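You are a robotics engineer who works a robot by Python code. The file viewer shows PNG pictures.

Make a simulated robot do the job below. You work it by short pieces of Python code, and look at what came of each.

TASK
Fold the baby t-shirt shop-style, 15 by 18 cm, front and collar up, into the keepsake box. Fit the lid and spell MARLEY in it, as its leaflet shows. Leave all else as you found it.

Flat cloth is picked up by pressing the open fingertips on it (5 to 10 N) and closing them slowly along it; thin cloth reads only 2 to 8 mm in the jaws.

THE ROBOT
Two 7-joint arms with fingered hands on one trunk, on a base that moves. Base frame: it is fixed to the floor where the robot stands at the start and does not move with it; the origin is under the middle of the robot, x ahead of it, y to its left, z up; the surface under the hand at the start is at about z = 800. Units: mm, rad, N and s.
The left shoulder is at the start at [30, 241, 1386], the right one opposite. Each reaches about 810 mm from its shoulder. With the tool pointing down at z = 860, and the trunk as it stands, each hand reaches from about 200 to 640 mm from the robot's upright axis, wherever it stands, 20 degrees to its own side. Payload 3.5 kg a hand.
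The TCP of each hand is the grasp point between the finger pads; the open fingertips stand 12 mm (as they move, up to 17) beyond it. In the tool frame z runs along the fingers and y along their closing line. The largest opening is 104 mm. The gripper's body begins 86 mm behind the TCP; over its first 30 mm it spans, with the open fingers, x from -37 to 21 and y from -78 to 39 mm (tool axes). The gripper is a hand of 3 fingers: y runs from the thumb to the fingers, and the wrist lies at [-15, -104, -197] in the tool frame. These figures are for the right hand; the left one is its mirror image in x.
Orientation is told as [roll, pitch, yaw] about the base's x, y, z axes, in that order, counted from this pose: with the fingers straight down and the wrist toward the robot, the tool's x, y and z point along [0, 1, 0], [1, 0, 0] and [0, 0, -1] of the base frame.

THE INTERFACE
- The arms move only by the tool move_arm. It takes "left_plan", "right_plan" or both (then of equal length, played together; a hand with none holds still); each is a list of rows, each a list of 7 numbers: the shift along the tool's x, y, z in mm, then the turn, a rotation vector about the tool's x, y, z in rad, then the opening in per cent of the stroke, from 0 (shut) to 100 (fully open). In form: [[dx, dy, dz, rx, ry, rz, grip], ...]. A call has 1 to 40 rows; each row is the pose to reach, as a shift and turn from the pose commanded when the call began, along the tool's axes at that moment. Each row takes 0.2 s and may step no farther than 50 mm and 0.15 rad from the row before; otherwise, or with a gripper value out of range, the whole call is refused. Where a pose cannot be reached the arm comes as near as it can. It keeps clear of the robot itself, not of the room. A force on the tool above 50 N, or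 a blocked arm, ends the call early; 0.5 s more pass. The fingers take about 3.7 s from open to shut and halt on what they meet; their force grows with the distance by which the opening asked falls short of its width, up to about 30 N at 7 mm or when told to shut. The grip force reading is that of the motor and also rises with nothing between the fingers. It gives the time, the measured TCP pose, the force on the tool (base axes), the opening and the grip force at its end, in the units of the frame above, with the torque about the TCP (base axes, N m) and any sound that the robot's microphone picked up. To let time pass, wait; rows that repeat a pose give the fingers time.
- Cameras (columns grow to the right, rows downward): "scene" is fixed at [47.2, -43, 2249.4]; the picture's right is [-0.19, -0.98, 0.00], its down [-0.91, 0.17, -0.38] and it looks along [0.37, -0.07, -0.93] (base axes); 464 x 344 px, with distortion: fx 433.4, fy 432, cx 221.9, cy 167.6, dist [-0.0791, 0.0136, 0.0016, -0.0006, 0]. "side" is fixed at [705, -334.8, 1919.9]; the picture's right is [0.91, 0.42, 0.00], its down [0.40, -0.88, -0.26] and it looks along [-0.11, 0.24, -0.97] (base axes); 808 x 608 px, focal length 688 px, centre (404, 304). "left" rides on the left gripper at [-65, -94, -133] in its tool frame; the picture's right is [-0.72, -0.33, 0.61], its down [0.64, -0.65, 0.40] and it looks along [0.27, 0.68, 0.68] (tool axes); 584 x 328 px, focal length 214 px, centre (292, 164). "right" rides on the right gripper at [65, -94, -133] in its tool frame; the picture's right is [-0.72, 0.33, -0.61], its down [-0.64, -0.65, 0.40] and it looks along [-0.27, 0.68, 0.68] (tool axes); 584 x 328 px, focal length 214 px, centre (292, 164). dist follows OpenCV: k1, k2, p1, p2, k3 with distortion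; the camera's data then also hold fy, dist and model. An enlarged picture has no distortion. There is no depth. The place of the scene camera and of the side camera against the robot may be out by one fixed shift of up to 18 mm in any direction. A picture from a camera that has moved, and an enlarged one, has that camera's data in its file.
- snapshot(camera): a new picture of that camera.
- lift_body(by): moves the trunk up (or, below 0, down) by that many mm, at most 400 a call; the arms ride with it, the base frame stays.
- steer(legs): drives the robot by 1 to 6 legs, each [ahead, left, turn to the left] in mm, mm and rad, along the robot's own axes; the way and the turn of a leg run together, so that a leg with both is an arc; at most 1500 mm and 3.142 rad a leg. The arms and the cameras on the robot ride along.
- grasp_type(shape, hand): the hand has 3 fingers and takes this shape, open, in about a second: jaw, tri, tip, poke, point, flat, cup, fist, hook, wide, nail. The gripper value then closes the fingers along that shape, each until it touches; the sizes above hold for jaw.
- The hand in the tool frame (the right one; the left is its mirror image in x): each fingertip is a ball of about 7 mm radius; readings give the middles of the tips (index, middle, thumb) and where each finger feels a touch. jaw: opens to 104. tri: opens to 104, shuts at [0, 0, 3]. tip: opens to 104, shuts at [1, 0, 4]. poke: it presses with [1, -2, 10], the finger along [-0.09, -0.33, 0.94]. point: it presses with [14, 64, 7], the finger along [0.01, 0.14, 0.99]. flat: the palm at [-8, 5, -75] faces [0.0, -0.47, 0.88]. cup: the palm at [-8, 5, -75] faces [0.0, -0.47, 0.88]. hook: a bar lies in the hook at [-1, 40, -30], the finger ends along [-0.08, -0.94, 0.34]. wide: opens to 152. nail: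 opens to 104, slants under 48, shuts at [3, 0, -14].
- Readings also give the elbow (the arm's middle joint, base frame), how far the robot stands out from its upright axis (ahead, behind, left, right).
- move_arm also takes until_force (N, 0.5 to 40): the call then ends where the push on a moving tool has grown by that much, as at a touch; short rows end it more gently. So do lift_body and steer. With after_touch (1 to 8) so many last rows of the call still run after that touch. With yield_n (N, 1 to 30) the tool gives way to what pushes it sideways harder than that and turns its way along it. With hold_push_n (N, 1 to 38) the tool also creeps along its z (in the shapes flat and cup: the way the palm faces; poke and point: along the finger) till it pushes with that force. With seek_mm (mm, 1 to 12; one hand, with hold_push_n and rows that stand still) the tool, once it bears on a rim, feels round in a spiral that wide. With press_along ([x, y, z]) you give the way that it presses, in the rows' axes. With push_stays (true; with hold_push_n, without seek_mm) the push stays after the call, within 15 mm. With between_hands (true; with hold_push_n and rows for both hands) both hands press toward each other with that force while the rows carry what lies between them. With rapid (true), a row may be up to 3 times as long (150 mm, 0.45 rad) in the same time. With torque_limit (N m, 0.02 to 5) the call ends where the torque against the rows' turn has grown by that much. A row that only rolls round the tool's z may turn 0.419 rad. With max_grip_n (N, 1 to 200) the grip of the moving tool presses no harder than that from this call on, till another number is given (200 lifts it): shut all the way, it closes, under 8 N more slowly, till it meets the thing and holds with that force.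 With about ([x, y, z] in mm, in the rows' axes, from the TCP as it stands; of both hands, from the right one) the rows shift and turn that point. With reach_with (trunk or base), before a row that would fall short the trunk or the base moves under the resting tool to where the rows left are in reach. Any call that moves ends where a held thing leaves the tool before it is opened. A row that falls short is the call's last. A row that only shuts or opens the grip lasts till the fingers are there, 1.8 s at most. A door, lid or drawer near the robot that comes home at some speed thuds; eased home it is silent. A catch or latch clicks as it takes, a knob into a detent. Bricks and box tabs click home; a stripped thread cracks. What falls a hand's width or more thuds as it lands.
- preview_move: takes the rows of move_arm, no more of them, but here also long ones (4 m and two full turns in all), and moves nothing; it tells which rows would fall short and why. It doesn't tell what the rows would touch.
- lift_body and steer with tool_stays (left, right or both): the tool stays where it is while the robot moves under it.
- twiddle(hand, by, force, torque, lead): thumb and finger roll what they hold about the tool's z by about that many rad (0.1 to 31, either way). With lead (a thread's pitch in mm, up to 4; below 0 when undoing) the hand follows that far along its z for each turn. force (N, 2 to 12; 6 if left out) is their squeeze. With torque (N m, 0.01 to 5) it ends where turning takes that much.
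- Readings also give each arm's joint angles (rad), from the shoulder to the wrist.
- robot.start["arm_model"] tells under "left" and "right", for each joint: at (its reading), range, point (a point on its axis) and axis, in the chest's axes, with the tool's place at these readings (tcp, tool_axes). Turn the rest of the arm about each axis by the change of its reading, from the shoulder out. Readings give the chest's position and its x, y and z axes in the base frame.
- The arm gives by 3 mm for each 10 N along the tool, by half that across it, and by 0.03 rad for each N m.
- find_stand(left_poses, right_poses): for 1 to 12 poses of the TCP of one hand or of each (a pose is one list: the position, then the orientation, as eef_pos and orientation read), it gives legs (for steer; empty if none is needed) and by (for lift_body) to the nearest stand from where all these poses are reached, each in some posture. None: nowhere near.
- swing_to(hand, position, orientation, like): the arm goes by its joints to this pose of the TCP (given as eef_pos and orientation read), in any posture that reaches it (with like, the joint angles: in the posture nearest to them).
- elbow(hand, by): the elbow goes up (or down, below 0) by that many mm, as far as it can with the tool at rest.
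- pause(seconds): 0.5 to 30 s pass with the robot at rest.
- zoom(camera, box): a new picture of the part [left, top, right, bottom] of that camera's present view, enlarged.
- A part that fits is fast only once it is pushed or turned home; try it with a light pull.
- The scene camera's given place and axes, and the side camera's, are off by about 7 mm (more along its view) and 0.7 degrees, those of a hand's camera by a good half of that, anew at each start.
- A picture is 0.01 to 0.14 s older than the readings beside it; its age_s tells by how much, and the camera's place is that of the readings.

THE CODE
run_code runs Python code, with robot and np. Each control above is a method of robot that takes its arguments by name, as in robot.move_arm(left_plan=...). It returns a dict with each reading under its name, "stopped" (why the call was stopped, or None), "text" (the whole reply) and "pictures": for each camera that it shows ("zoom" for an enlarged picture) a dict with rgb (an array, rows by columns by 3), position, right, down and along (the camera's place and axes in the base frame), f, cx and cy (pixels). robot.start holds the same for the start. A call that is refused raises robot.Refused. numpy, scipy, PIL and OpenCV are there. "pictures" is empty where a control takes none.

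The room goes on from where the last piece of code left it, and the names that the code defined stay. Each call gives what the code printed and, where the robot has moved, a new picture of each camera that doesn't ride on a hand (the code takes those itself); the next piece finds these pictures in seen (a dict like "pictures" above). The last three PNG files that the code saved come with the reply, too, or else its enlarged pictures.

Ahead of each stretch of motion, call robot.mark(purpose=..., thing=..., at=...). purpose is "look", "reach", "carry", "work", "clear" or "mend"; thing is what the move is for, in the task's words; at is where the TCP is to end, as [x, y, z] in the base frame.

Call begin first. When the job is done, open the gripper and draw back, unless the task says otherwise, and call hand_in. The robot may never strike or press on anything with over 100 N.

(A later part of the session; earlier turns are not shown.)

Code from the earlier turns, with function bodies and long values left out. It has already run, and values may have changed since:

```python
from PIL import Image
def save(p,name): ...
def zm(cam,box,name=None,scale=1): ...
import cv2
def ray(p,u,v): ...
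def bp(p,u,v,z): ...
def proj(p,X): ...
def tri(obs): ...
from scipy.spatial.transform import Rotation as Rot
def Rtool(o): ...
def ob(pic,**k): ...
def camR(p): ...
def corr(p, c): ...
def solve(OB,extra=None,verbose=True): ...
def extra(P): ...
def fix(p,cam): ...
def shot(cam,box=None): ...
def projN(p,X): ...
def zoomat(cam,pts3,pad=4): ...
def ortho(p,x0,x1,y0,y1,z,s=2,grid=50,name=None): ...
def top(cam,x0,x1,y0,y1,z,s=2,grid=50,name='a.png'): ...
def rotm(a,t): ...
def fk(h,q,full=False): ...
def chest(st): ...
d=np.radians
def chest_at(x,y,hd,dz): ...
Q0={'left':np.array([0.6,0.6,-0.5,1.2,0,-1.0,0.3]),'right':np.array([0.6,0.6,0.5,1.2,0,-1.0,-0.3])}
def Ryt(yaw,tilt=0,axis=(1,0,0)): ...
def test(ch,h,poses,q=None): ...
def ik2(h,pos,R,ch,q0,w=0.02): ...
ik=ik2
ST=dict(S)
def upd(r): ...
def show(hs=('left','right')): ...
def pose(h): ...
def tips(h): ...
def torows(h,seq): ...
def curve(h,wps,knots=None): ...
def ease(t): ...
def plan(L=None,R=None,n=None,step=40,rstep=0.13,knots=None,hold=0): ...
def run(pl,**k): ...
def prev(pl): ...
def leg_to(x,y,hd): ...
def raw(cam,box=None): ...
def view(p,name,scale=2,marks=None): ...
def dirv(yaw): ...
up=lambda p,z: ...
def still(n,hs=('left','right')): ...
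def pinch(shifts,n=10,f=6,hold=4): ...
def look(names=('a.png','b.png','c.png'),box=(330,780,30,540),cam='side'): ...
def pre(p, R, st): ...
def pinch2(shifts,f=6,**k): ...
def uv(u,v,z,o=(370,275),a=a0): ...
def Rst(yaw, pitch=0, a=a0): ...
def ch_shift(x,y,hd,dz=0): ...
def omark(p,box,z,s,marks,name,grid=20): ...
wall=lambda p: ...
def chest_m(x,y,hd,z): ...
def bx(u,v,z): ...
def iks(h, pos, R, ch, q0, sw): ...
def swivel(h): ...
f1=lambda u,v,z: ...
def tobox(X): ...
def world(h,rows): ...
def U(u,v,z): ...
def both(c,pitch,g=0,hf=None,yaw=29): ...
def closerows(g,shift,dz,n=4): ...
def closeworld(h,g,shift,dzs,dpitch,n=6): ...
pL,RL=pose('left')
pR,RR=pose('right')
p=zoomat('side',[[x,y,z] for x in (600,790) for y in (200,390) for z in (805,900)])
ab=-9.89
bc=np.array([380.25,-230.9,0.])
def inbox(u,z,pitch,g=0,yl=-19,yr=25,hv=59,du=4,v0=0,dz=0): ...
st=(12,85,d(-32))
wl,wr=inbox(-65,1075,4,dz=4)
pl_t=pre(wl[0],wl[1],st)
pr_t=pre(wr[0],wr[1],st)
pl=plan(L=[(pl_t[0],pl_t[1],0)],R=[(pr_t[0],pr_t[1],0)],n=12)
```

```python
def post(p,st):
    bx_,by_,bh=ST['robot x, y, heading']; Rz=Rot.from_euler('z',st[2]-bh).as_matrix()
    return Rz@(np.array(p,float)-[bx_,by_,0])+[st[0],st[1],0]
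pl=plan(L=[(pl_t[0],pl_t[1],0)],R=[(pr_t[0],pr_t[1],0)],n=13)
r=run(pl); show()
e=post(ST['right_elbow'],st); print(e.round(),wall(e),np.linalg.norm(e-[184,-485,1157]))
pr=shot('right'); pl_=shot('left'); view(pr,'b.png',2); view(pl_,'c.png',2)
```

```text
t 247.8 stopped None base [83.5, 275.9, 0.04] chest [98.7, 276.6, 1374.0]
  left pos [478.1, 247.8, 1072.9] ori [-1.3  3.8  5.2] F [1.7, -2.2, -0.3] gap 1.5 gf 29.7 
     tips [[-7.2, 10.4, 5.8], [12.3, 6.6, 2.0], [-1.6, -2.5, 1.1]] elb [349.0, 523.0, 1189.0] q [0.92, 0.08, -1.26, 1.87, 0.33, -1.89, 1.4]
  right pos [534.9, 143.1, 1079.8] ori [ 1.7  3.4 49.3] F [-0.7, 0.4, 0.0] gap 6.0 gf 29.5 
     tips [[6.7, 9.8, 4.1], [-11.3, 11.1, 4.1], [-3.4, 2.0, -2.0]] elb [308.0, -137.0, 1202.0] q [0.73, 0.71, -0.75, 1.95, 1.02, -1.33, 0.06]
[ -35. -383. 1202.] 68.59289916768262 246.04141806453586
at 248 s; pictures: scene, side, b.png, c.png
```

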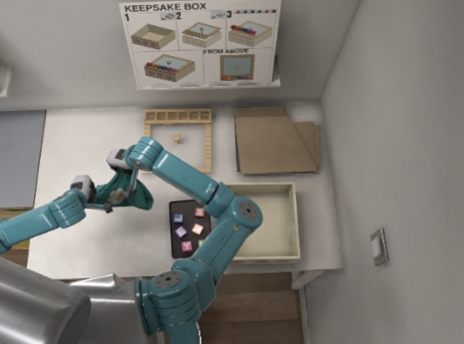

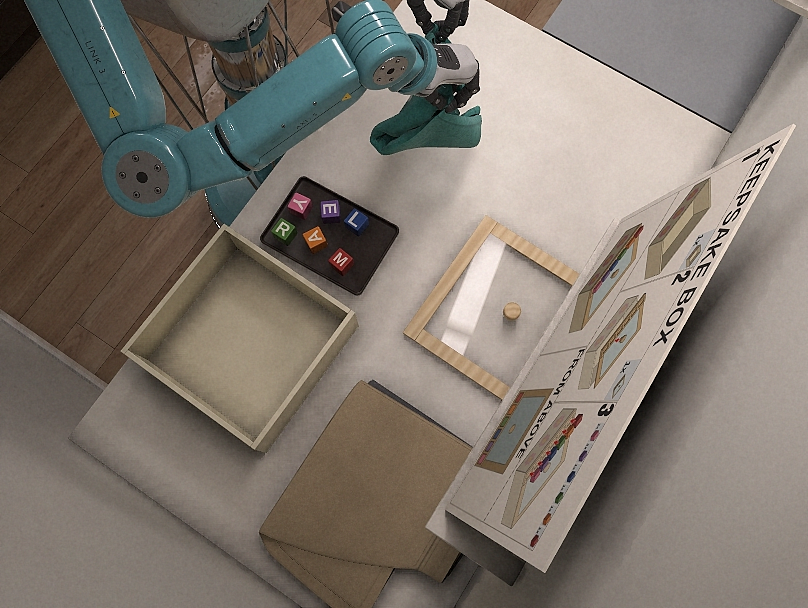

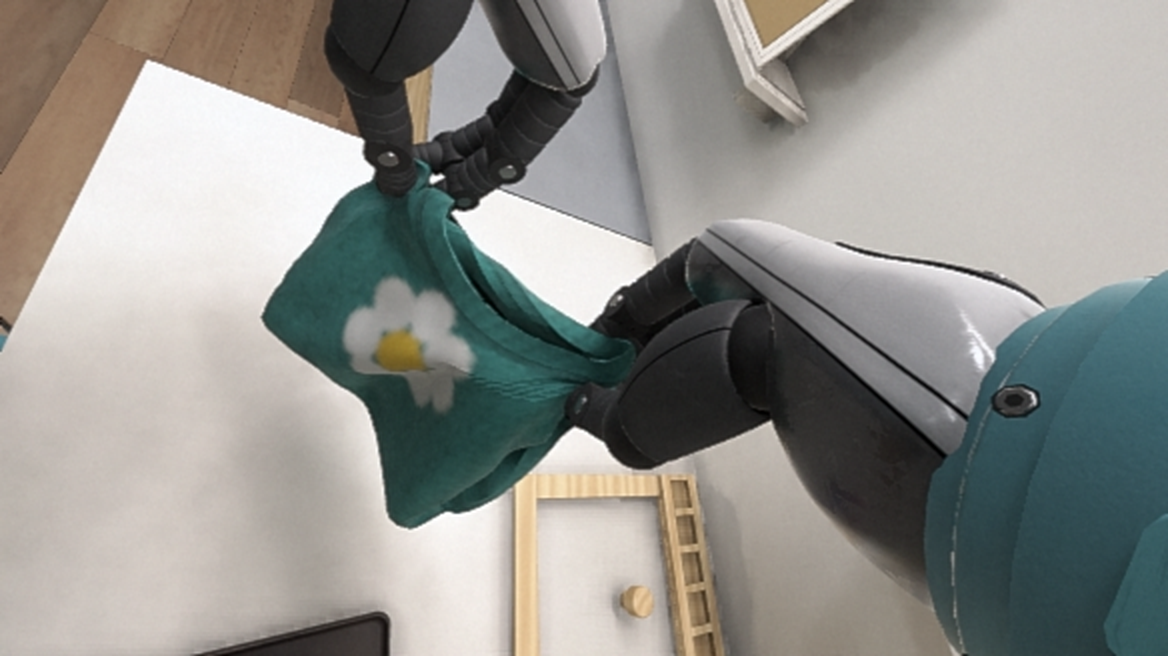

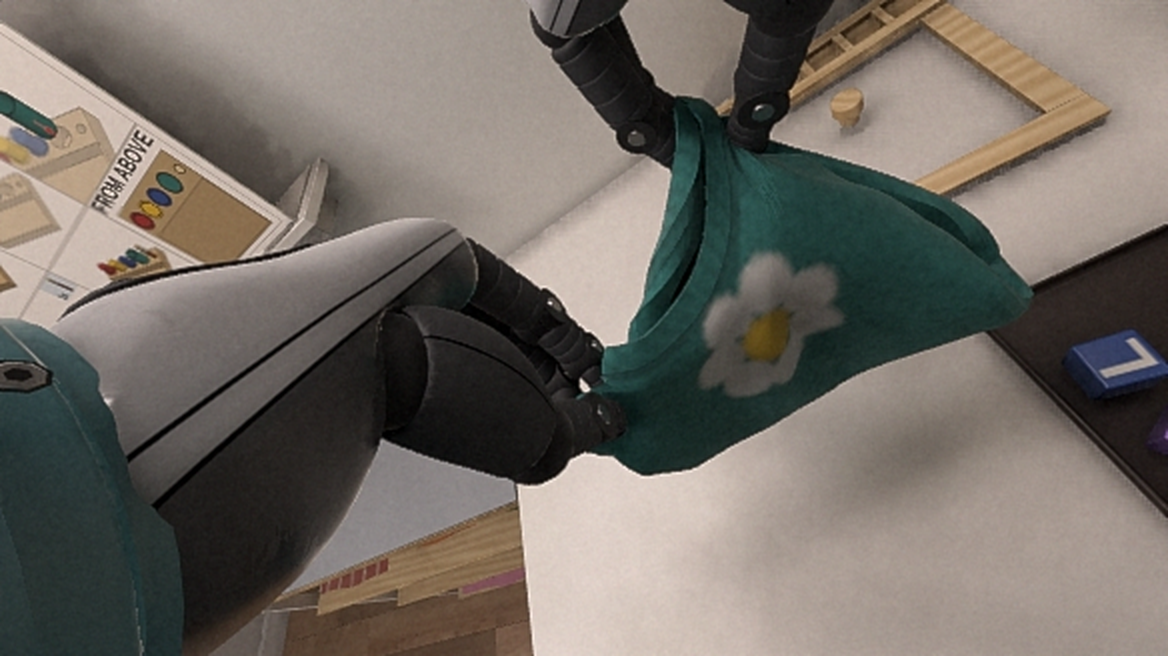

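```python
pr=shot('right'); pl_=shot('left'); view(pr,'b.png',2); view(pl_,'c.png',2)
p=zoomat('side',[[x,y,z] for x in (400,620) for y in (80,280) for z in (830,1100)]); view(p,'a.png',1)
```

```text
at 252 s; pictures: b.png, c.png, a.png
```

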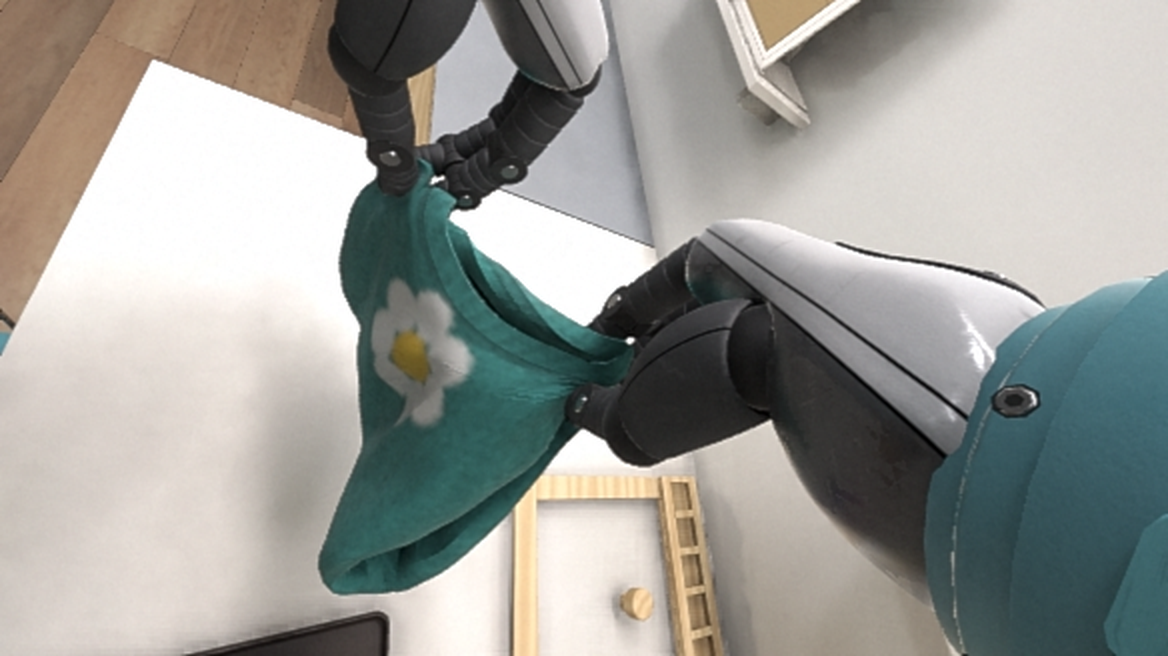

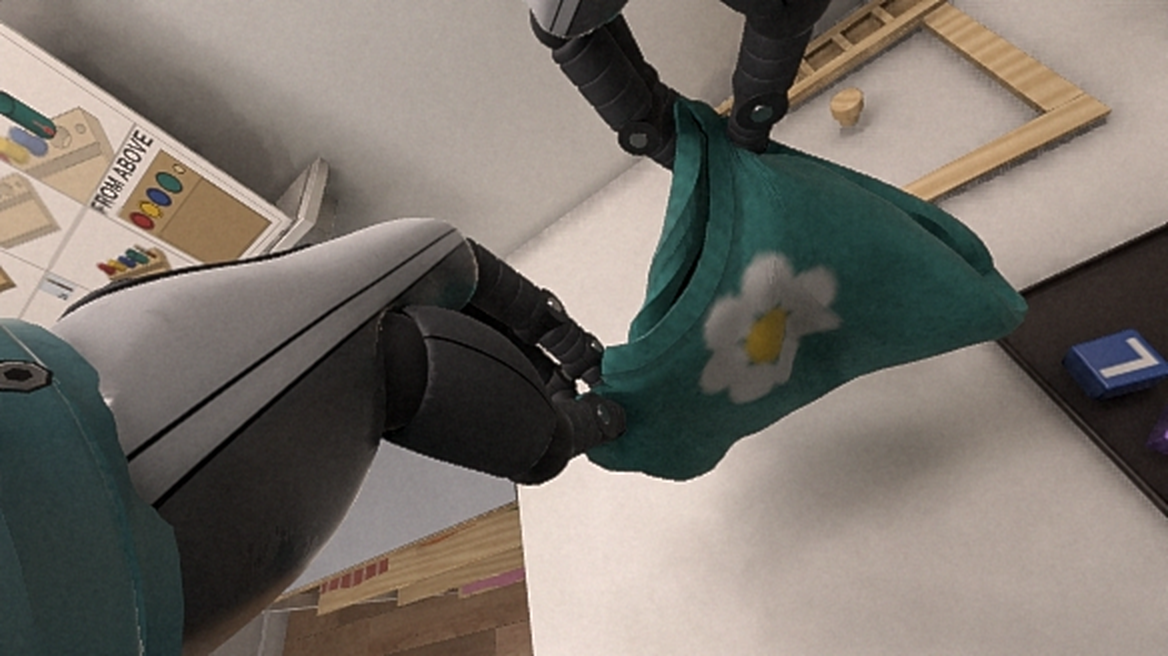

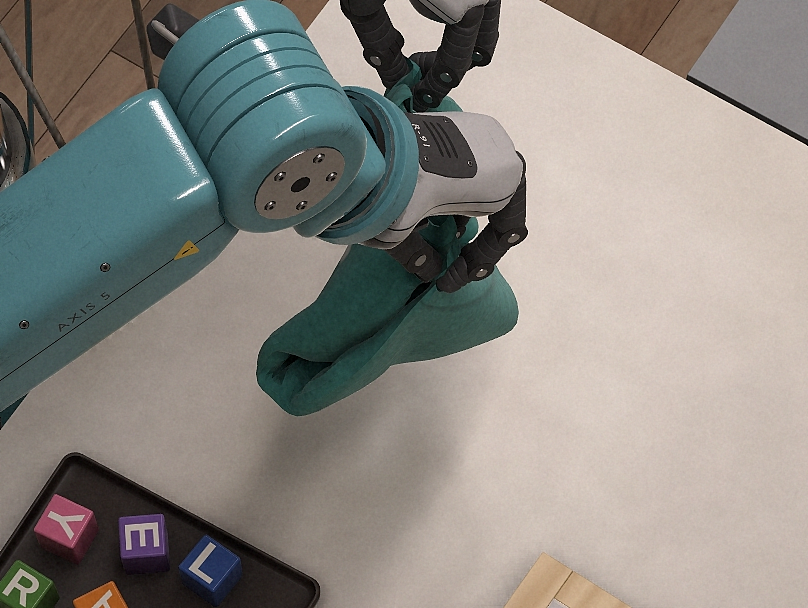

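```python
pz=p
print('R corner',tri([(pr,322/2,575/2),(pl_,1026/2,307/2)]), tri([(pr,322/2,575/2),(pz,260,370)]))
print('daisy',tri([(pr,410/2,355/2),(pl_,766/2,335/2)]))
for z in (940,960,980,1000,1020): 
    X=bp(pz,515,318,z); print(z,X.round(),(projN(pl_,X)*2).round(),(projN(pr,X)*2).round())
p=zoomat('scene',[[x,y,z] for x in (400,620) for y in (80,300) for z in (900,1100)]); view(p,'a.png',2)
p2=zoomat('side',[[x,y,z] for x in (440,520) for y in (210,280) for z in (1040,1100)]); view(p2,'b.png',1)
p3=shot('left',[270,150,400,260]); view(p3,'c.png',2)
```

```text
R corner (array([ 455.6,  100.6, 1003.8]), [0.8179717018850555, 0.8179717018851632]) (array([457.8,  98.7, 977.3]), [0.03634918205711729, 0.036349182056998])
daisy (array([ 484.7,  180.1, 1039.1]), [0.634606213635625, 0.6346062136355788])
940 [574. 213. 940.] [694. 318.] [494. 359.]
960 [577. 201. 960.] [695. 295.] [512. 364.]
980 [580. 190. 980.] [696. 268.] [531. 371.]
1000 [ 582.  179. 1000.] [697. 239.] [553. 378.]
1020 [ 585.  167. 1020.] [699. 205.] [577. 386.]
at 252 s; pictures: a.png, b.png, c.png
```

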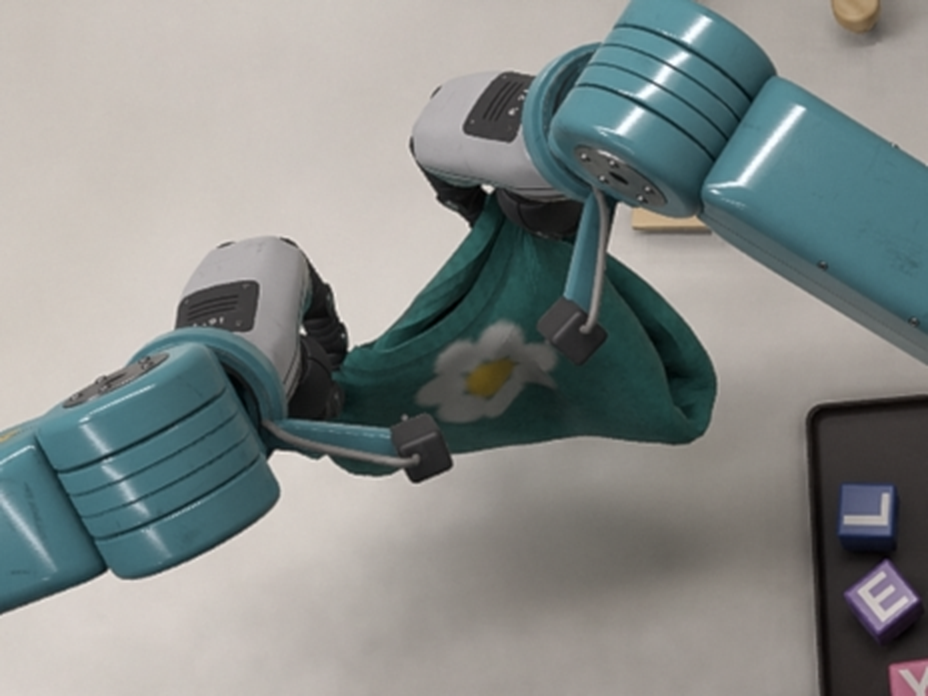

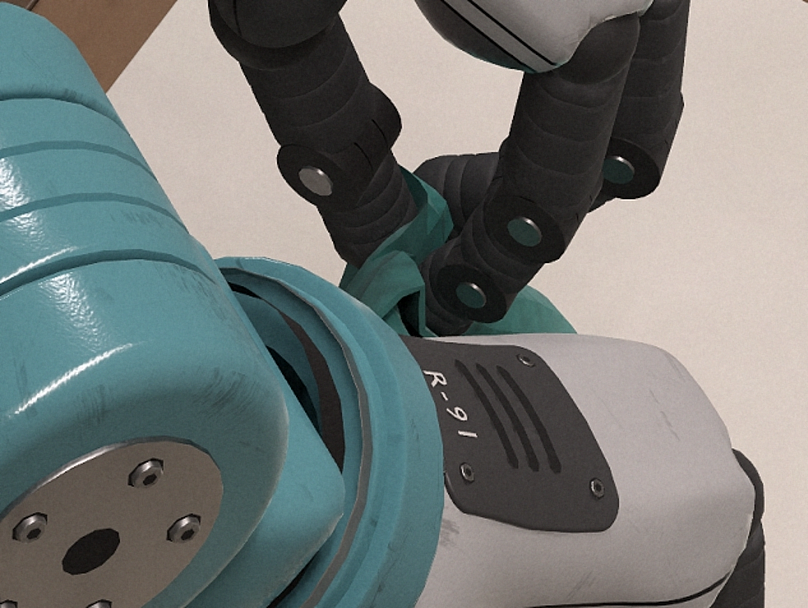

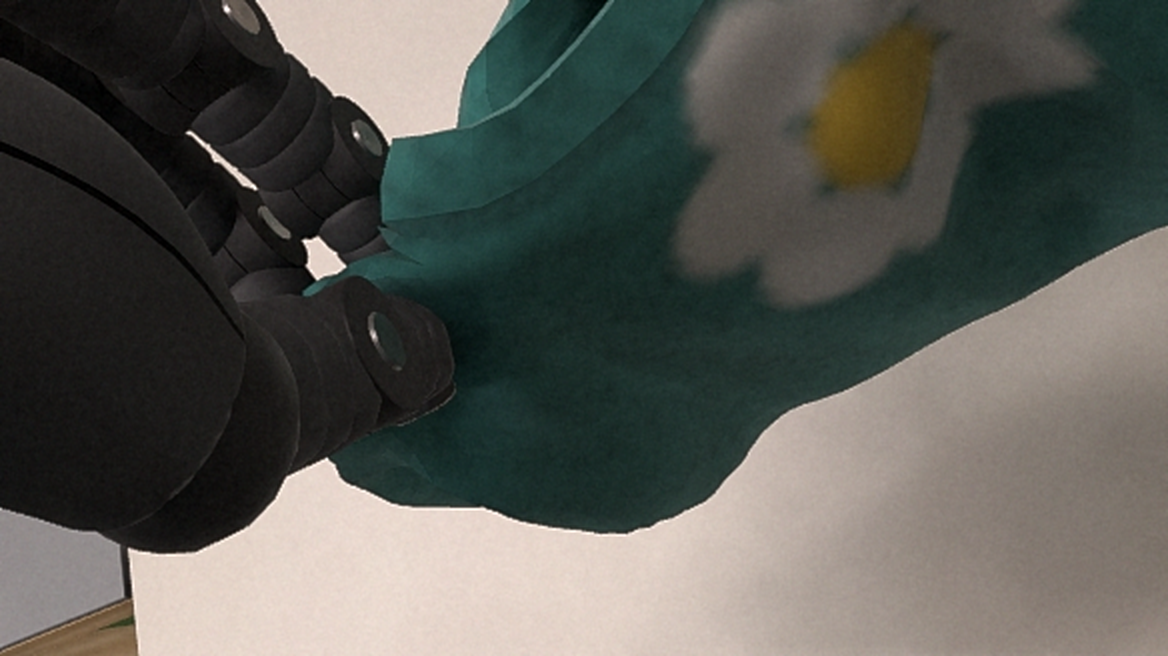

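```python
def carve(views,xr,yr,zr,s=5):
    G=np.stack(np.meshgrid(np.arange(*xr,s),np.arange(*yr,s),np.arange(*zr,s),indexing='ij'),-1).astype(float)
    keep=np.ones(G.shape[:3],bool)
    for p in views:
        hsv=cv2.cvtColor(p['rgb'].astype(np.uint8),cv2.COLOR_RGB2HSV).astype(int)
        H,S,V=hsv[...,0],hsv[...,1],hsv[...,2]
        teal=(H>70)&(H<105)&(S>60)
        dark=(V<75)
        m=(teal|dark).astype(np.uint8)
        m=cv2.morphologyEx(m,cv2.MORPH_CLOSE,np.ones((3,3),np.uint8))
        cs,_=cv2.findContours(m,cv2.RETR_EXTERNAL,cv2.CHAIN_APPROX_NONE)
        p['_m']=m
        uv_=projN(p,G); Hh,Ww=m.shape
        u=uv_[...,0].astype(int); v=uv_[...,1].astype(int); ins=(u>=0)&(u<Ww)&(v>=0)&(v<Hh)
        bg=(m==0)&~p.get('_unk',np.zeros_like(m,bool))
        keep&=~(ins&bg[np.clip(v,0,Hh-1),np.clip(u,0,Ww-1)])
    return G,keep
def unk(p,polys,sc):
    m=np.zeros(p['rgb'].shape[:2],np.uint8)
    for pl in polys: cv2.fillPoly(m,[(np.array(pl)/sc).astype(np.int32)],1)
    p['_unk']=m>0
unk(pr,[[(360,270),(480,270),(480,430),(360,430)],[(600,300),(720,210),(1168,300),(1168,656),(930,656),(610,470)]],2)
unk(pl_,[[(690,245),(845,245),(845,390),(690,410)],[(0,320),(420,210),(600,340),(540,490),(0,656)]],2)
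unk(p,[[(410,320),(560,320),(560,425),(410,425)],[(170,330),(220,235),(300,235),(345,350),(280,440)],[(410,130),(450,70),(560,70),(560,230),(470,225)]],2)
unk(pz,[[(380,110),(520,110),(525,210),(380,245)],[(220,120),(400,80),(420,240),(230,240)]],1)
G,K=carve([pr,pl_,p,pz],(400,660),(40,340),(805,1100))
import matplotlib; matplotlib.use('Agg'); import matplotlib.pyplot as plt
fig,ax=plt.subplots(3,5,figsize=(15,10))
for a,z in zip(ax.ravel(),range(810,1100,20)):
    k=(z-805)//5; a.imshow(K[::-1,::-1,k],extent=(340,40,400,660)); a.set_title(z); a.plot([248,143],[478,535],'r.')
plt.tight_layout(); plt.savefig('a.png',dpi=70)
```

```text
Traceback (most recent call last):
  File "code115", line 27, in <module>
    import matplotlib; matplotlib.use('Agg'); import matplotlib.pyplot as plt
    ^^^^^^^^^^^^^^^^^
ModuleNotFoundError: No module named 'matplotlib'
at 252 s; pictures: none, as the robot has not moved
```

```python
tiles=[]
for z in range(810,1100,20):
    k=(z-805)//5; im=np.repeat((K[::-1,::-1,k]*200).astype(np.uint8)[...,None],3,2); im=cv2.resize(im,None,fx=4,fy=4,interpolation=cv2.INTER_NEAREST)
    for x,y in((478,248),(535,143)): cv2.circle(im,(int((340-y)*.8),int((660-x)*.8)),3,(255,0,0),-1)
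    cv2.putText(im,str(z),(3,15),0,.5,(255,255,0),1); im[:,-1]=90; im[-1]=90; tiles.append(im)
Image.fromarray(np.vstack([np.hstack(tiles[i*5:i*5+5]) for i in range(3)])).save('a.png')
```

```text
at 252 s; pictures: a.png
```

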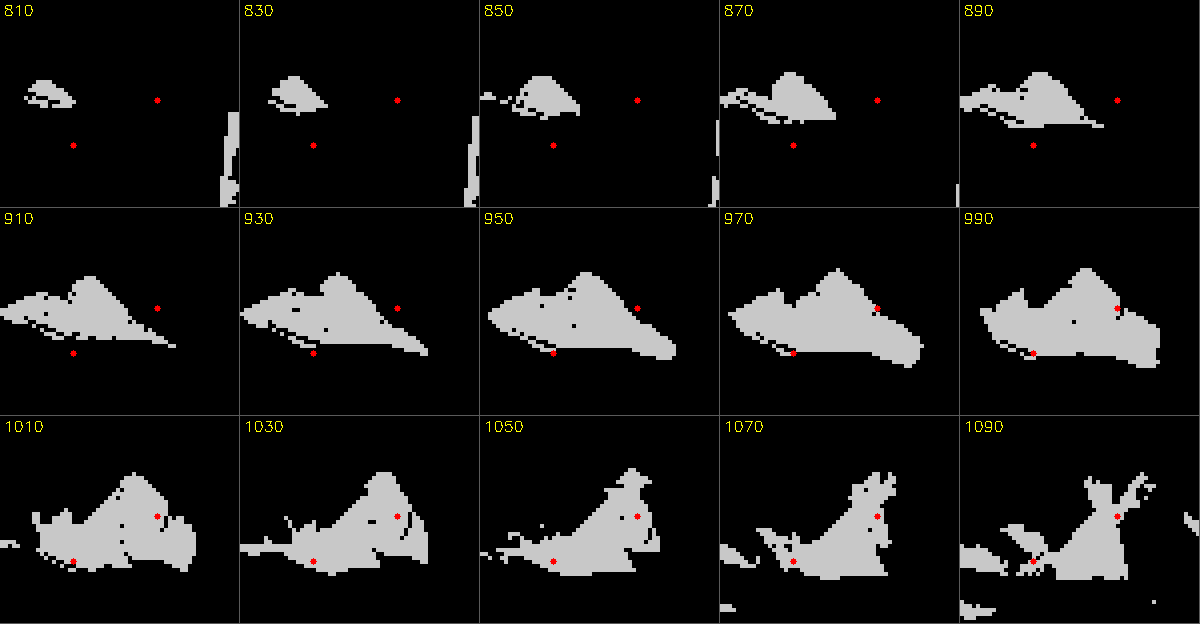

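```python
def pair(c,a,pitch=4,g=0,hv=58,dz=4,yl=-21,yr=24):
    c=np.array(c,float); e=dirv(a+90)*hv
    return (c+e-[0,0,dz],Rst(yl,pitch,a),g),(c-e+[0,0,dz],Rst(yr,pitch,a),g)
W=[pair([570,245,1068],14,yl=-22,yr=22.5),pair([632,290,1030],0)]
pl=plan(L=[w[0] for w in W],R=[w[1] for w in W],n=10); prev(pl)
print([round(float(np.linalg.norm(a-b))) for a,b in zip(world('left',pl['left_plan']),world('right',pl['right_plan']))])
robot.mark(purpose='mend',thing='baby t-shirt',at=[632,290,1030])
r=run(pl); show()
pr=shot('right'); pl_=shot('left'); view(pr,'b.png',2); view(pl_,'c.png',2)
p=zoomat('side',[[x,y,z] for x in (560,760) for y in (190,390) for z in (803,1050)]); view(p,'a.png',1)
```

```text
{'left_plan': 10, 'right_plan': 10} every row is in reach
left fingertips at the last pose, as now bent (base frame): [[639.0, 338.0, 1020.0], [641.0, 357.0, 1022.0], [628.0, 349.0, 1025.0]]
right fingertips at the last pose, as now bent (base frame): [[636.0, 242.0, 1029.0], [646.0, 225.0, 1029.0], [635.0, 230.0, 1035.0]]
[119, 118, 117, 116, 115, 115, 115, 115, 116, 116]
t 254.3 stopped None base [83.5, 275.9, 0.04] chest [98.7, 276.5, 1373.7]
  left pos [632.2, 348.8, 1025.4] ori [ -1.3   3.8 -20.8] F [0.2, -2.2, 0.2] gap 1.0 gf 30.1 
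     tips [[-7.2, 10.4, 5.8], [11.2, 5.4, 2.7], [-1.6, -2.5, 1.1]] elb [358.0, 599.0, 1221.0] q [1.02, 0.32, -1.15, 1.39, 0.71, -1.14, 0.58]
  right pos [631.5, 232.5, 1033.5] ori [ 1.6  3.8 24.4] F [0.1, -0.3, 0.7] gap 3.0 gf 30.1 
     tips [[6.6, 8.2, 3.9], [-11.8, 12.0, 3.6], [-3.4, 2.0, -2.0]] elb [360.0, -17.0, 1186.0] q [0.86, 0.28, -0.87, 1.46, 0.57, -1.29, 0.44]
at 255 s; pictures: scene, side, b.png, c.png, a.png
```

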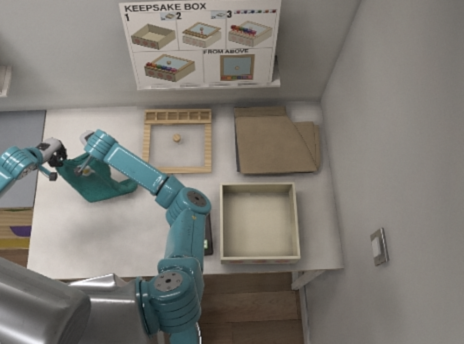

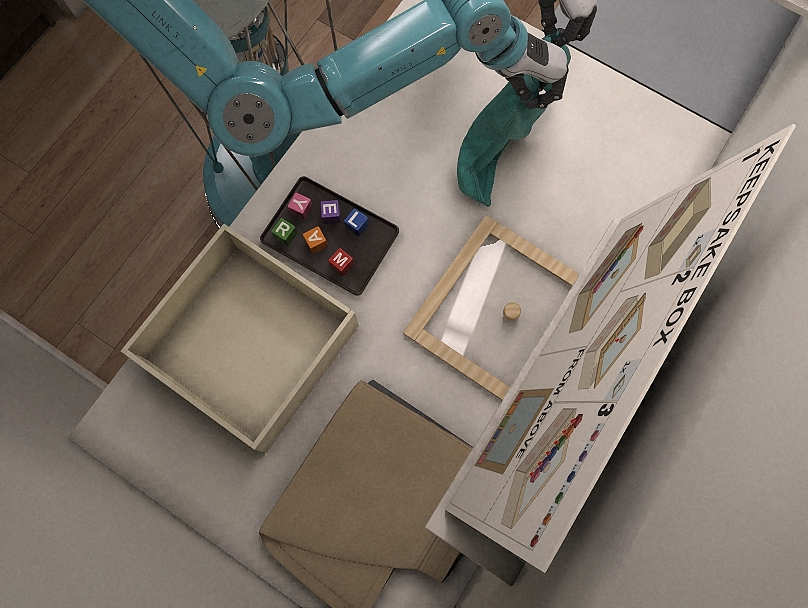

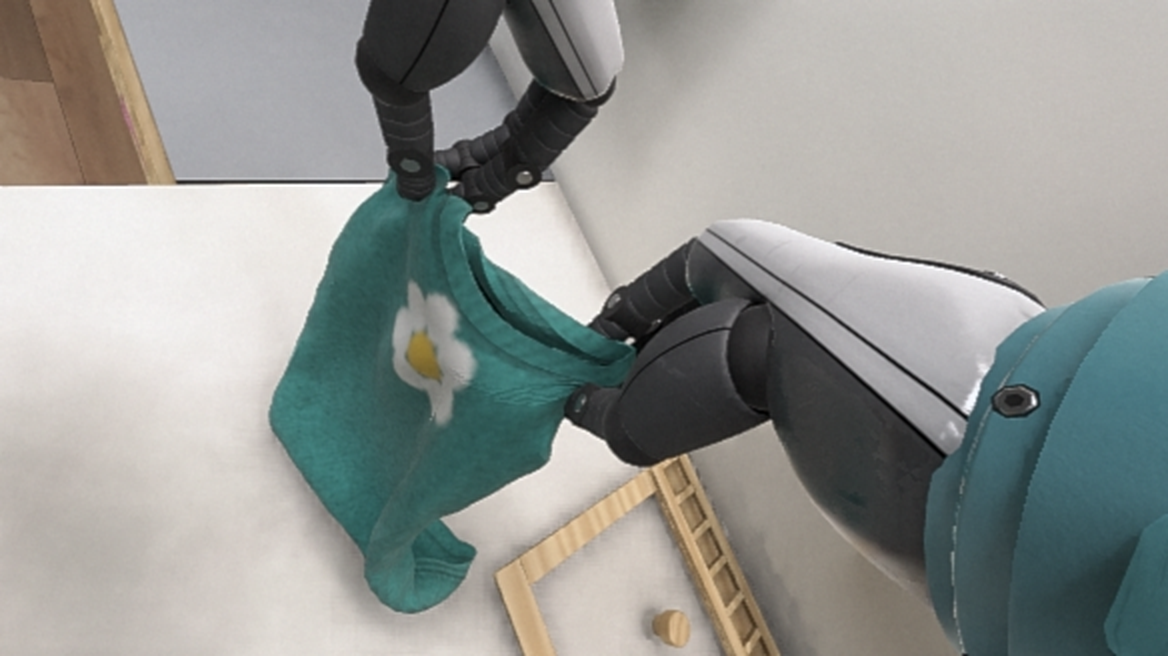

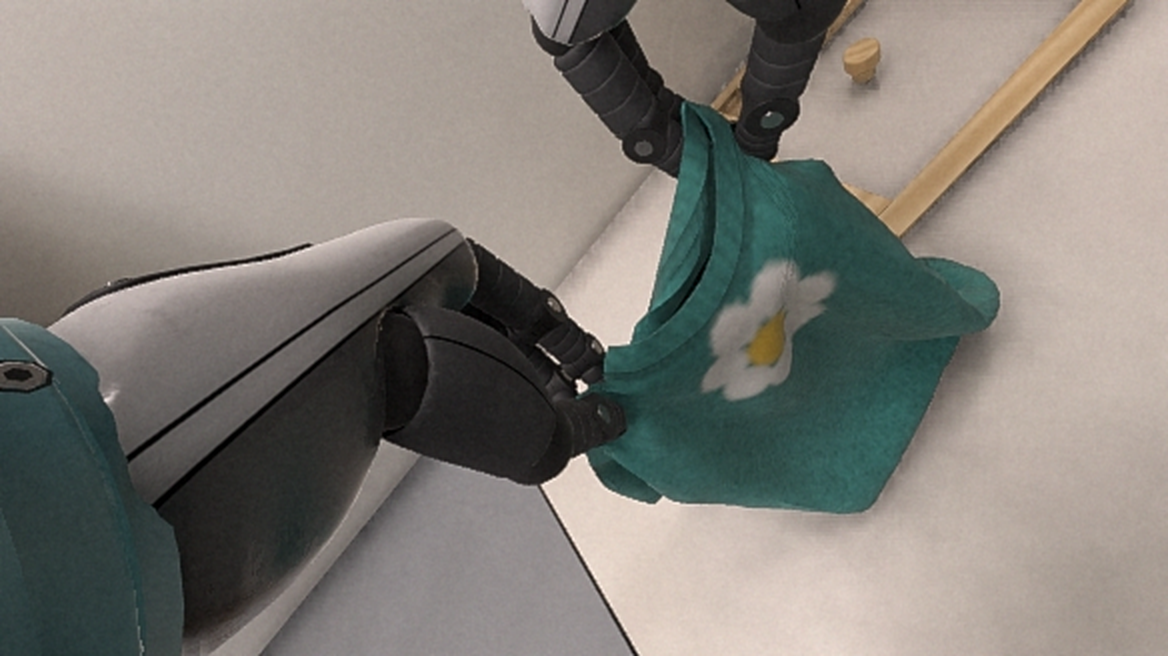

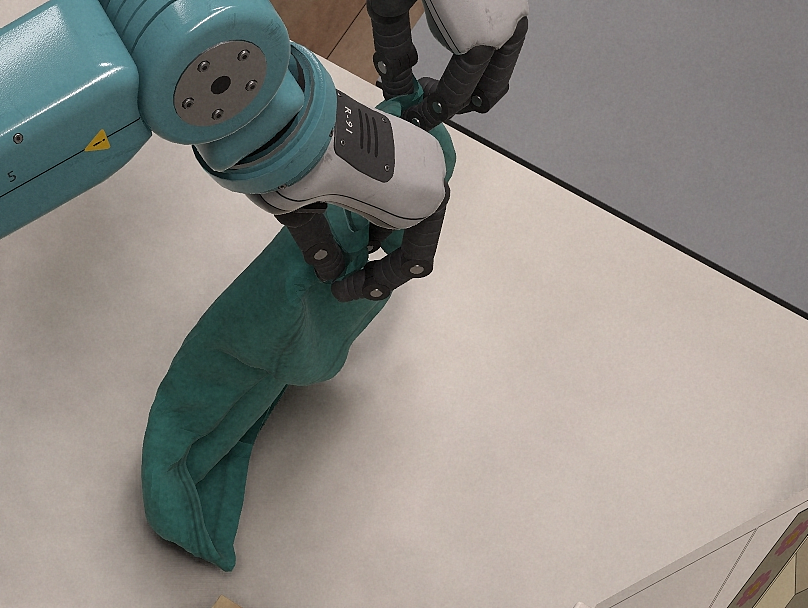

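```python
aS=-7.0; oS=(345,325)
print(U(0,0,0),U(349,0,0))
for st in [(83.5,276,0.04,1374),(45,350,d(-7),1374),(45,350,d(-7),1330)]:
    print(st); ch=chest_m(*st)
    P_=[pair(U(395,0,1120),aS,0),pair(U(200,0,950),aS,0),pair(U(42,0,826),aS,0)]
    for i,h in enumerate(('left','right')): test(ch,h,[(w[i][0],w[i][1]) for w in P_])
top('scene',260,800,40,560,803,1.8,50,'a.png');
```

```text
[345. 325.   0.] [691.4 282.5   0. ]
(83.5, 276, 0.04, 1374)
left [ 744.1  334.4 1116. ] err 0 0.00 margin 0.42 q [1.35, 0.02, -1.08, 0.64, 1.02, -0.99, 0.01] elb [ 403.  509. 1310.] wr [ 659.  397. 1313.]
left [550.6 358.2 946. ] err 0 0.00 margin 0.87 q [0.81, 0.5, -1.27, 1.64, 0.5, -0.96, 0.67] elb [ 303.  645. 1181.] wr [ 465.  421. 1143.]
left [393.8 377.4 822. ] err 0 0.00 margin 0.76 q [0.34, 0.6, -1.3, 1.76, -0.05, -0.81, 0.92] elb [ 187.  669. 1124.] wr [ 309.  440. 1019.]
right [ 730.   219.3 1124. ] err 0 0.00 margin 0.40 q [1.04, -0.01, -0.46, 1.06, 0.31, -1.35, 0.17] elb [ 394.   62. 1234.] wr [ 634.  174. 1321.]
right [536.4 243.1 954. ] err 0 0.00 margin 0.65 q [0.43, 0.25, -0.81, 1.74, 0.1, -1.29, 0.61] elb [ 260.  -11. 1106.] wr [ 441.  198. 1151.]
right [379.6 262.3 830. ] err 0 0.00 margin 0.70 q [0.08, 0.29, -1.06, 1.73, -0.34, -1.07, 0.96] elb [ 154.  -25. 1078.] wr [ 284.  217. 1027.]
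(45, 350, np.float64(-0.12217304763960307), 1374)
left [ 744.1  334.4 1116. ] err 2 0.01 margin 0.19 q [1.47, -0.1, -1.29, 0.22, 1.3, -0.85, -0.06] elb [ 393.  491. 1341.] wr [ 655.  398. 1313.]
left [550.6 358.2 946. ] err 0 0.00 margin 0.85 q [0.9, 0.45, -1.34, 1.54, 0.47, -0.98, 0.86] elb [ 337.  664. 1194.] wr [ 465.  421. 1143.]
left [393.8 377.4 822. ] err 0 0.00 margin 0.84 q [0.47, 0.51, -1.41, 1.67, -0.08, -0.93, 1.17] elb [ 242.  691. 1124.] wr [ 309.  440. 1019.]
right [ 730.   219.3 1124. ] err 5 0.02 margin 0.17 q [1.47, -0.15, -1.13, 0.21, 1.16, -0.86, -0.11] elb [ 348.  141. 1345.] wr [ 625.  174. 1319.]
right [536.4 243.1 954. ] err 0 0.00 margin 0.78 q [0.84, 0.38, -1.22, 1.52, 0.46, -1.02, 0.73] elb [ 251.   -6. 1179.] wr [ 441.  198. 1151.]
right [379.6 262.3 830. ] err 0 0.00 margin 0.85 q [0.41, 0.45, -1.31, 1.67, -0.06, -0.94, 1.01] elb [ 145.  -10. 1112.] wr [ 284.  217. 1027.]
(45, 350, np.float64(-0.12217304763960307), 1330)
left [ 744.1  334.4 1116. ] err 0 0.00 margin 0.39 q [1.44, -0.01, -0.89, 0.53, 0.84, -1.08, 0.06] elb [ 409.  521. 1290.] wr [ 659.  397. 1313.]
left [550.6 358.2 946. ] err 0 0.00 margin 0.82 q [0.79, 0.43, -1.06, 1.69, 0.44, -1.19, 0.69] elb [ 326.  662. 1125.] wr [ 465.  421. 1143.]
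left [393.8 377.4 822. ] err 0 0.00 margin 0.65 q [0.35, 0.52, -1.19, 1.87, -0.06, -1.06, 0.95] elb [ 218.  700. 1069.] wr [ 309.  440. 1019.]
right [ 730.   219.3 1124. ] err 0 0.00 margin 0.31 q [1.56, -0.08, -1.22, 0.35, 1.22, -0.97, -0.01] elb [ 359.  122. 1317.] wr [ 634.  174. 1321.]
right [536.4 243.1 954. ] err 0 0.00 margin 0.85 q [1.02, 0.45, -1.35, 1.67, 0.55, -1.09, 0.86] elb [ 278.  -28. 1171.] wr [ 441.  198. 1151.]
right [379.6 262.3 830. ] err 0 0.00 margin 0.65 q [0.61, 0.52, -1.49, 1.86, 0.0, -1.09, 1.16] elb [ 186.  -36. 1094.] wr [ 284.  217. 1027.]
at 255 s; pictures: a.png
```

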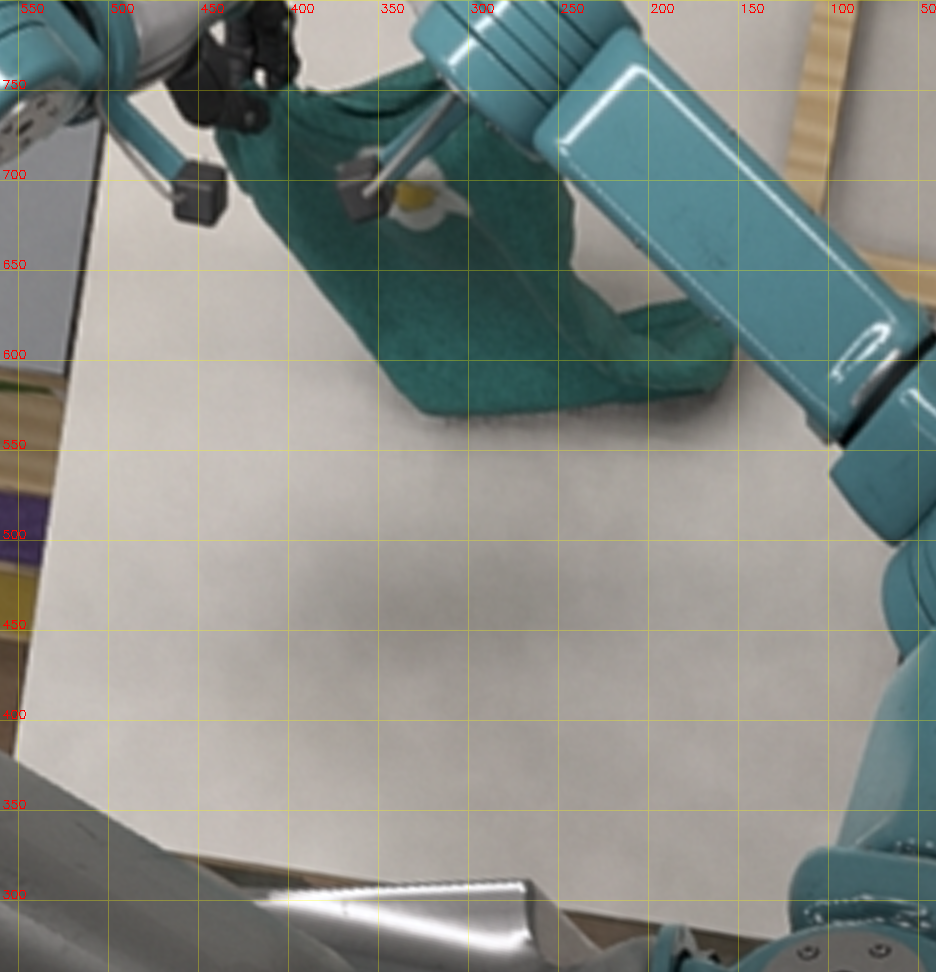

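```python
W=[pair([665,287,1085],-3,2),pair(U(385,0,1122),aS,0)]
pl=plan(L=[w[0] for w in W],R=[w[1] for w in W],n=8); prev(pl)
robot.mark(purpose='mend',thing='baby t-shirt',at=[float(v) for v in U(385,0,1122)])
r=run(pl); show()
pr=shot('right'); pl_=shot('left'); view(pr,'b.png',2); view(pl_,'c.png',2)
p=zoomat('side',[[x,y,z] for x in (620,800) for y in (150,420) for z in (803,1130)]); view(p,'a.png',1)
```

```text
{'left_plan': 8, 'right_plan': 8} every row is in reach
left fingertips at the last pose, as now bent (base frame): [[740.0, 324.0, 1113.0], [743.0, 342.0, 1116.0], [731.0, 336.0, 1117.0]]
right fingertips at the last pose, as now bent (base frame): [[726.0, 230.0, 1122.0], [734.0, 211.0, 1122.0], [723.0, 218.0, 1128.0]]
t 257.6 stopped None base [83.5, 275.9, 0.04] chest [98.5, 276.6, 1373.7]
  left pos [734.2, 335.1, 1117.7] ori [ -0.5   0.2 -28.1] F [-0.9, -2.3, 0.2] gap 1.0 gf 30.3 
     tips [[-7.2, 10.4, 5.8], [11.2, 5.4, 2.7], [-1.6, -2.5, 1.1]] elb [402.0, 526.0, 1297.0] q [1.3, 0.07, -1.04, 0.79, 0.96, -1.05, 0.08]
  right pos [719.9, 220.8, 1126.1] ori [-0.1  0.2 17.2] F [-0.5, -0.1, 0.2] gap 1.5 gf 29.8 
     tips [[6.6, 8.2, 3.9], [-12.9, 11.1, 4.6], [-2.6, 1.5, -1.1]] elb [405.0, 19.0, 1252.0] q [1.12, 0.17, -0.8, 1.15, 0.57, -1.31, 0.39]
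at 259 s; pictures: scene, side, b.png, c.png, a.png
```

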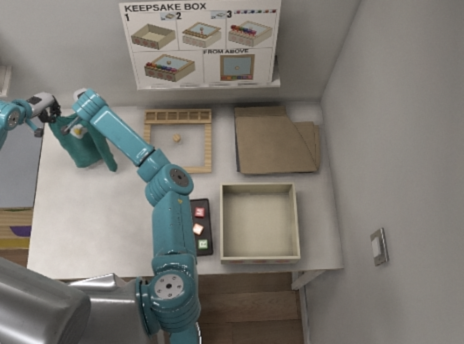

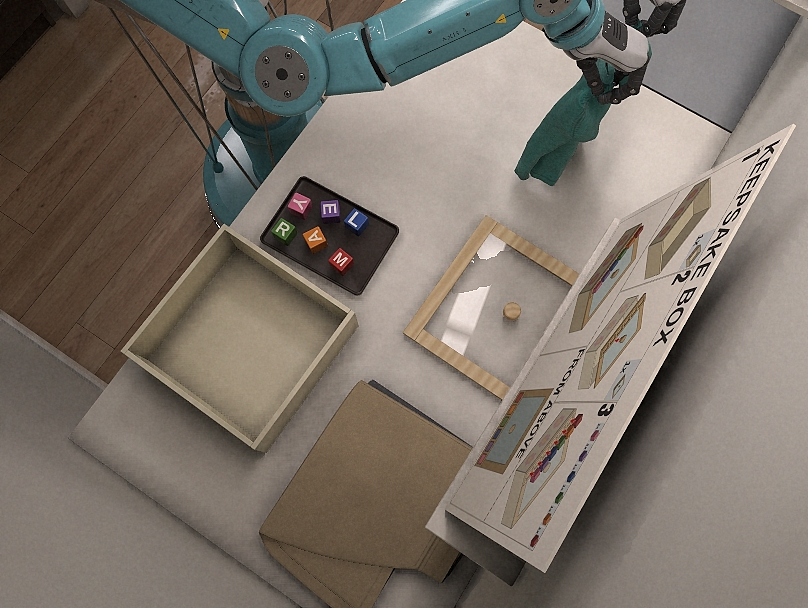

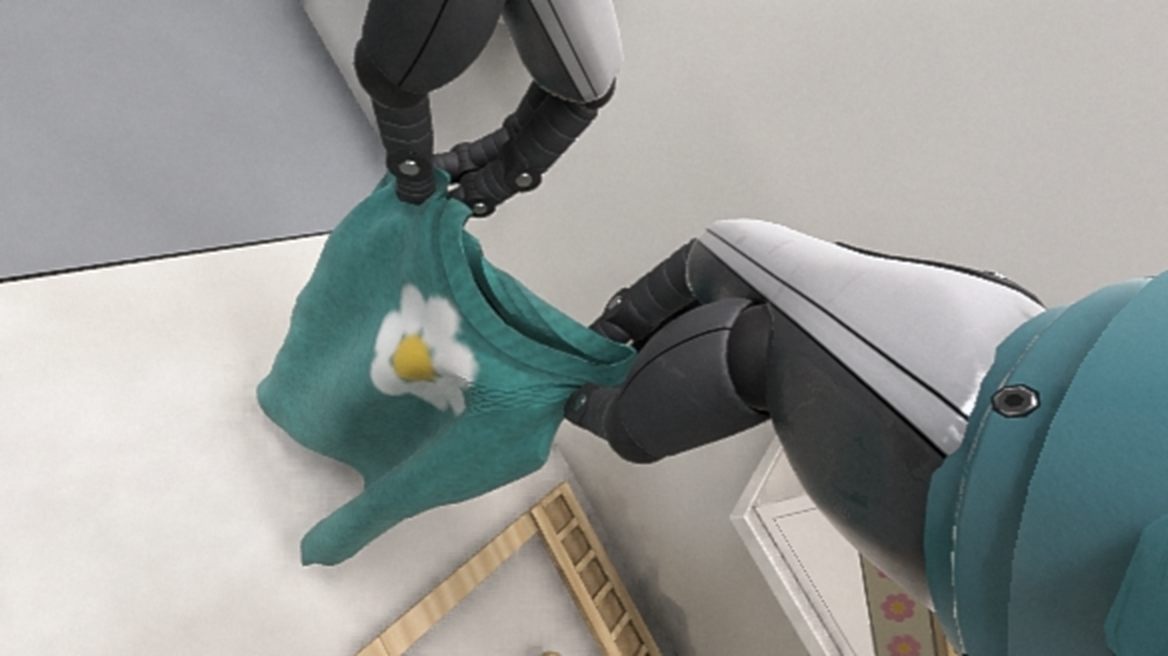

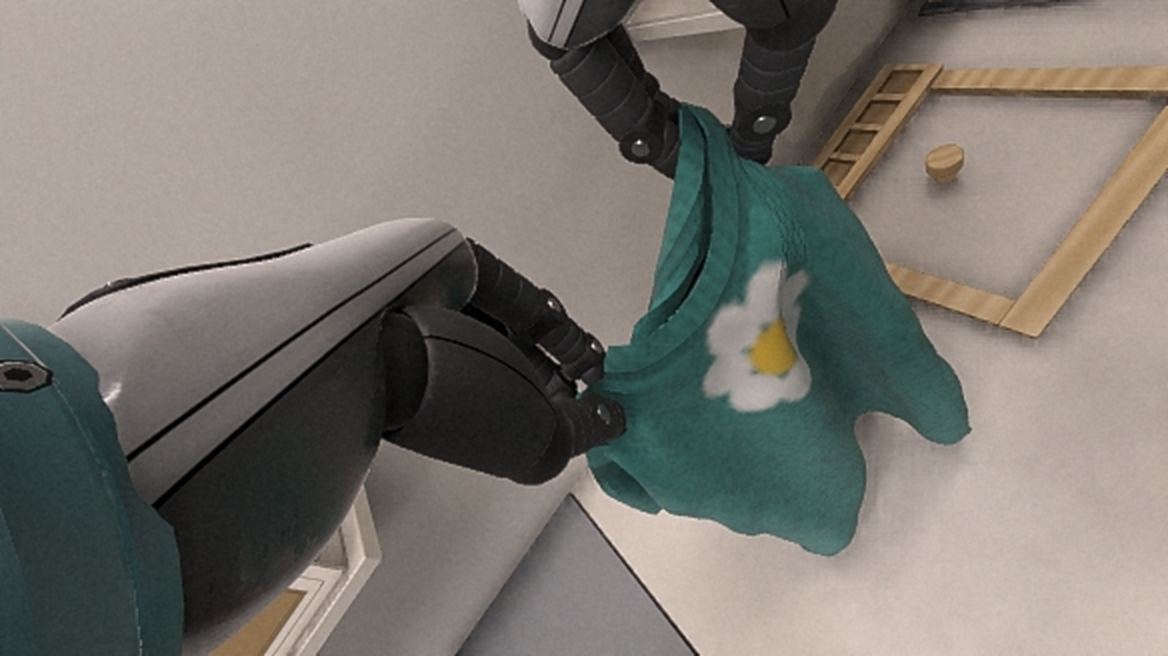

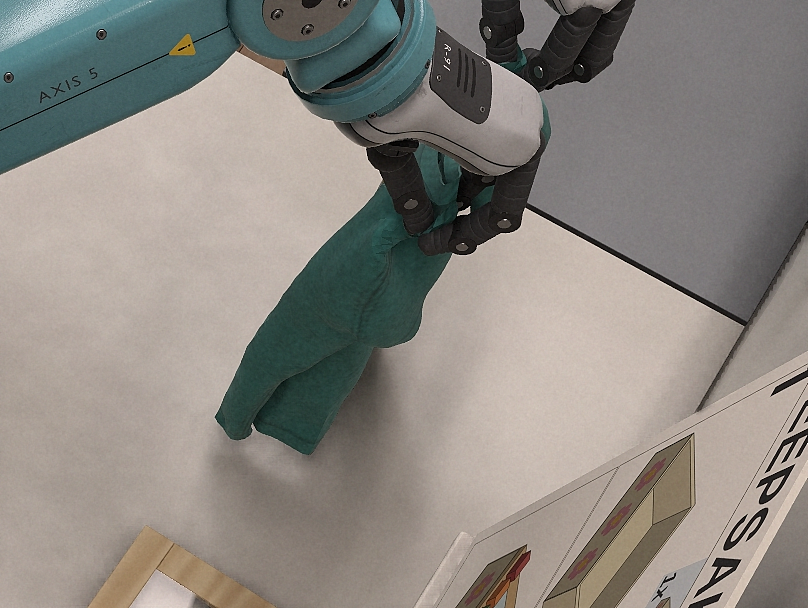

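```python
W=[pair(U(355,0,1092),aS,0),pair(U(295,0,1050),aS,0),pair(U(205,0,975),aS,0)]
pl=plan(L=[w[0] for w in W],R=[w[1] for w in W],n=11); prev(pl)
robot.mark(purpose='mend',thing='baby t-shirt',at=[float(v) for v in U(42,0,828)])
r=run(pl); show()
pr=shot('right'); pl_=shot('left'); view(pr,'b.png',2); view(pl_,'c.png',2)
p=zoomat('side',[[x,y,z] for x in (500,760) for y in (150,440) for z in (803,980)]); view(p,'a.png',1)
```

```text
{'left_plan': 11, 'right_plan': 11} every row is in reach
left fingertips at the last pose, as now bent (base frame): [[562.0, 347.0, 965.0], [565.0, 366.0, 968.0], [553.0, 359.0, 969.0]]
right fingertips at the last pose, as now bent (base frame): [[549.0, 252.0, 975.0], [556.0, 233.0, 974.0], [545.0, 240.0, 980.0]]
t 261.4 stopped None base [83.5, 275.9, 0.04] chest [98.4, 276.5, 1374.6]
  left pos [555.8, 359.0, 970.8] ori [  0.2  -0.3 -28.1] F [0.4, -2.1, 0.8] gap 1.0 gf 30.5 
     tips [[-7.2, 10.4, 5.8], [11.2, 5.4, 2.7], [-1.6, -2.5, 1.1]] elb [304.0, 646.0, 1181.0] q [0.8, 0.5, -1.19, 1.7, 0.52, -1.04, 0.62]
  right pos [541.7, 242.6, 978.5] ori [-0.1  0.1 16.8] F [-0.6, -0.1, 0.0] gap 1.5 gf 29.7 
     tips [[6.6, 8.2, 3.9], [-12.9, 11.1, 4.6], [-2.6, 1.5, -1.1]] elb [299.0, -36.0, 1135.0] q [0.59, 0.35, -0.98, 1.79, 0.21, -1.34, 0.78]
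at 262 s; pictures: scene, side, b.png, c.png, a.png
```

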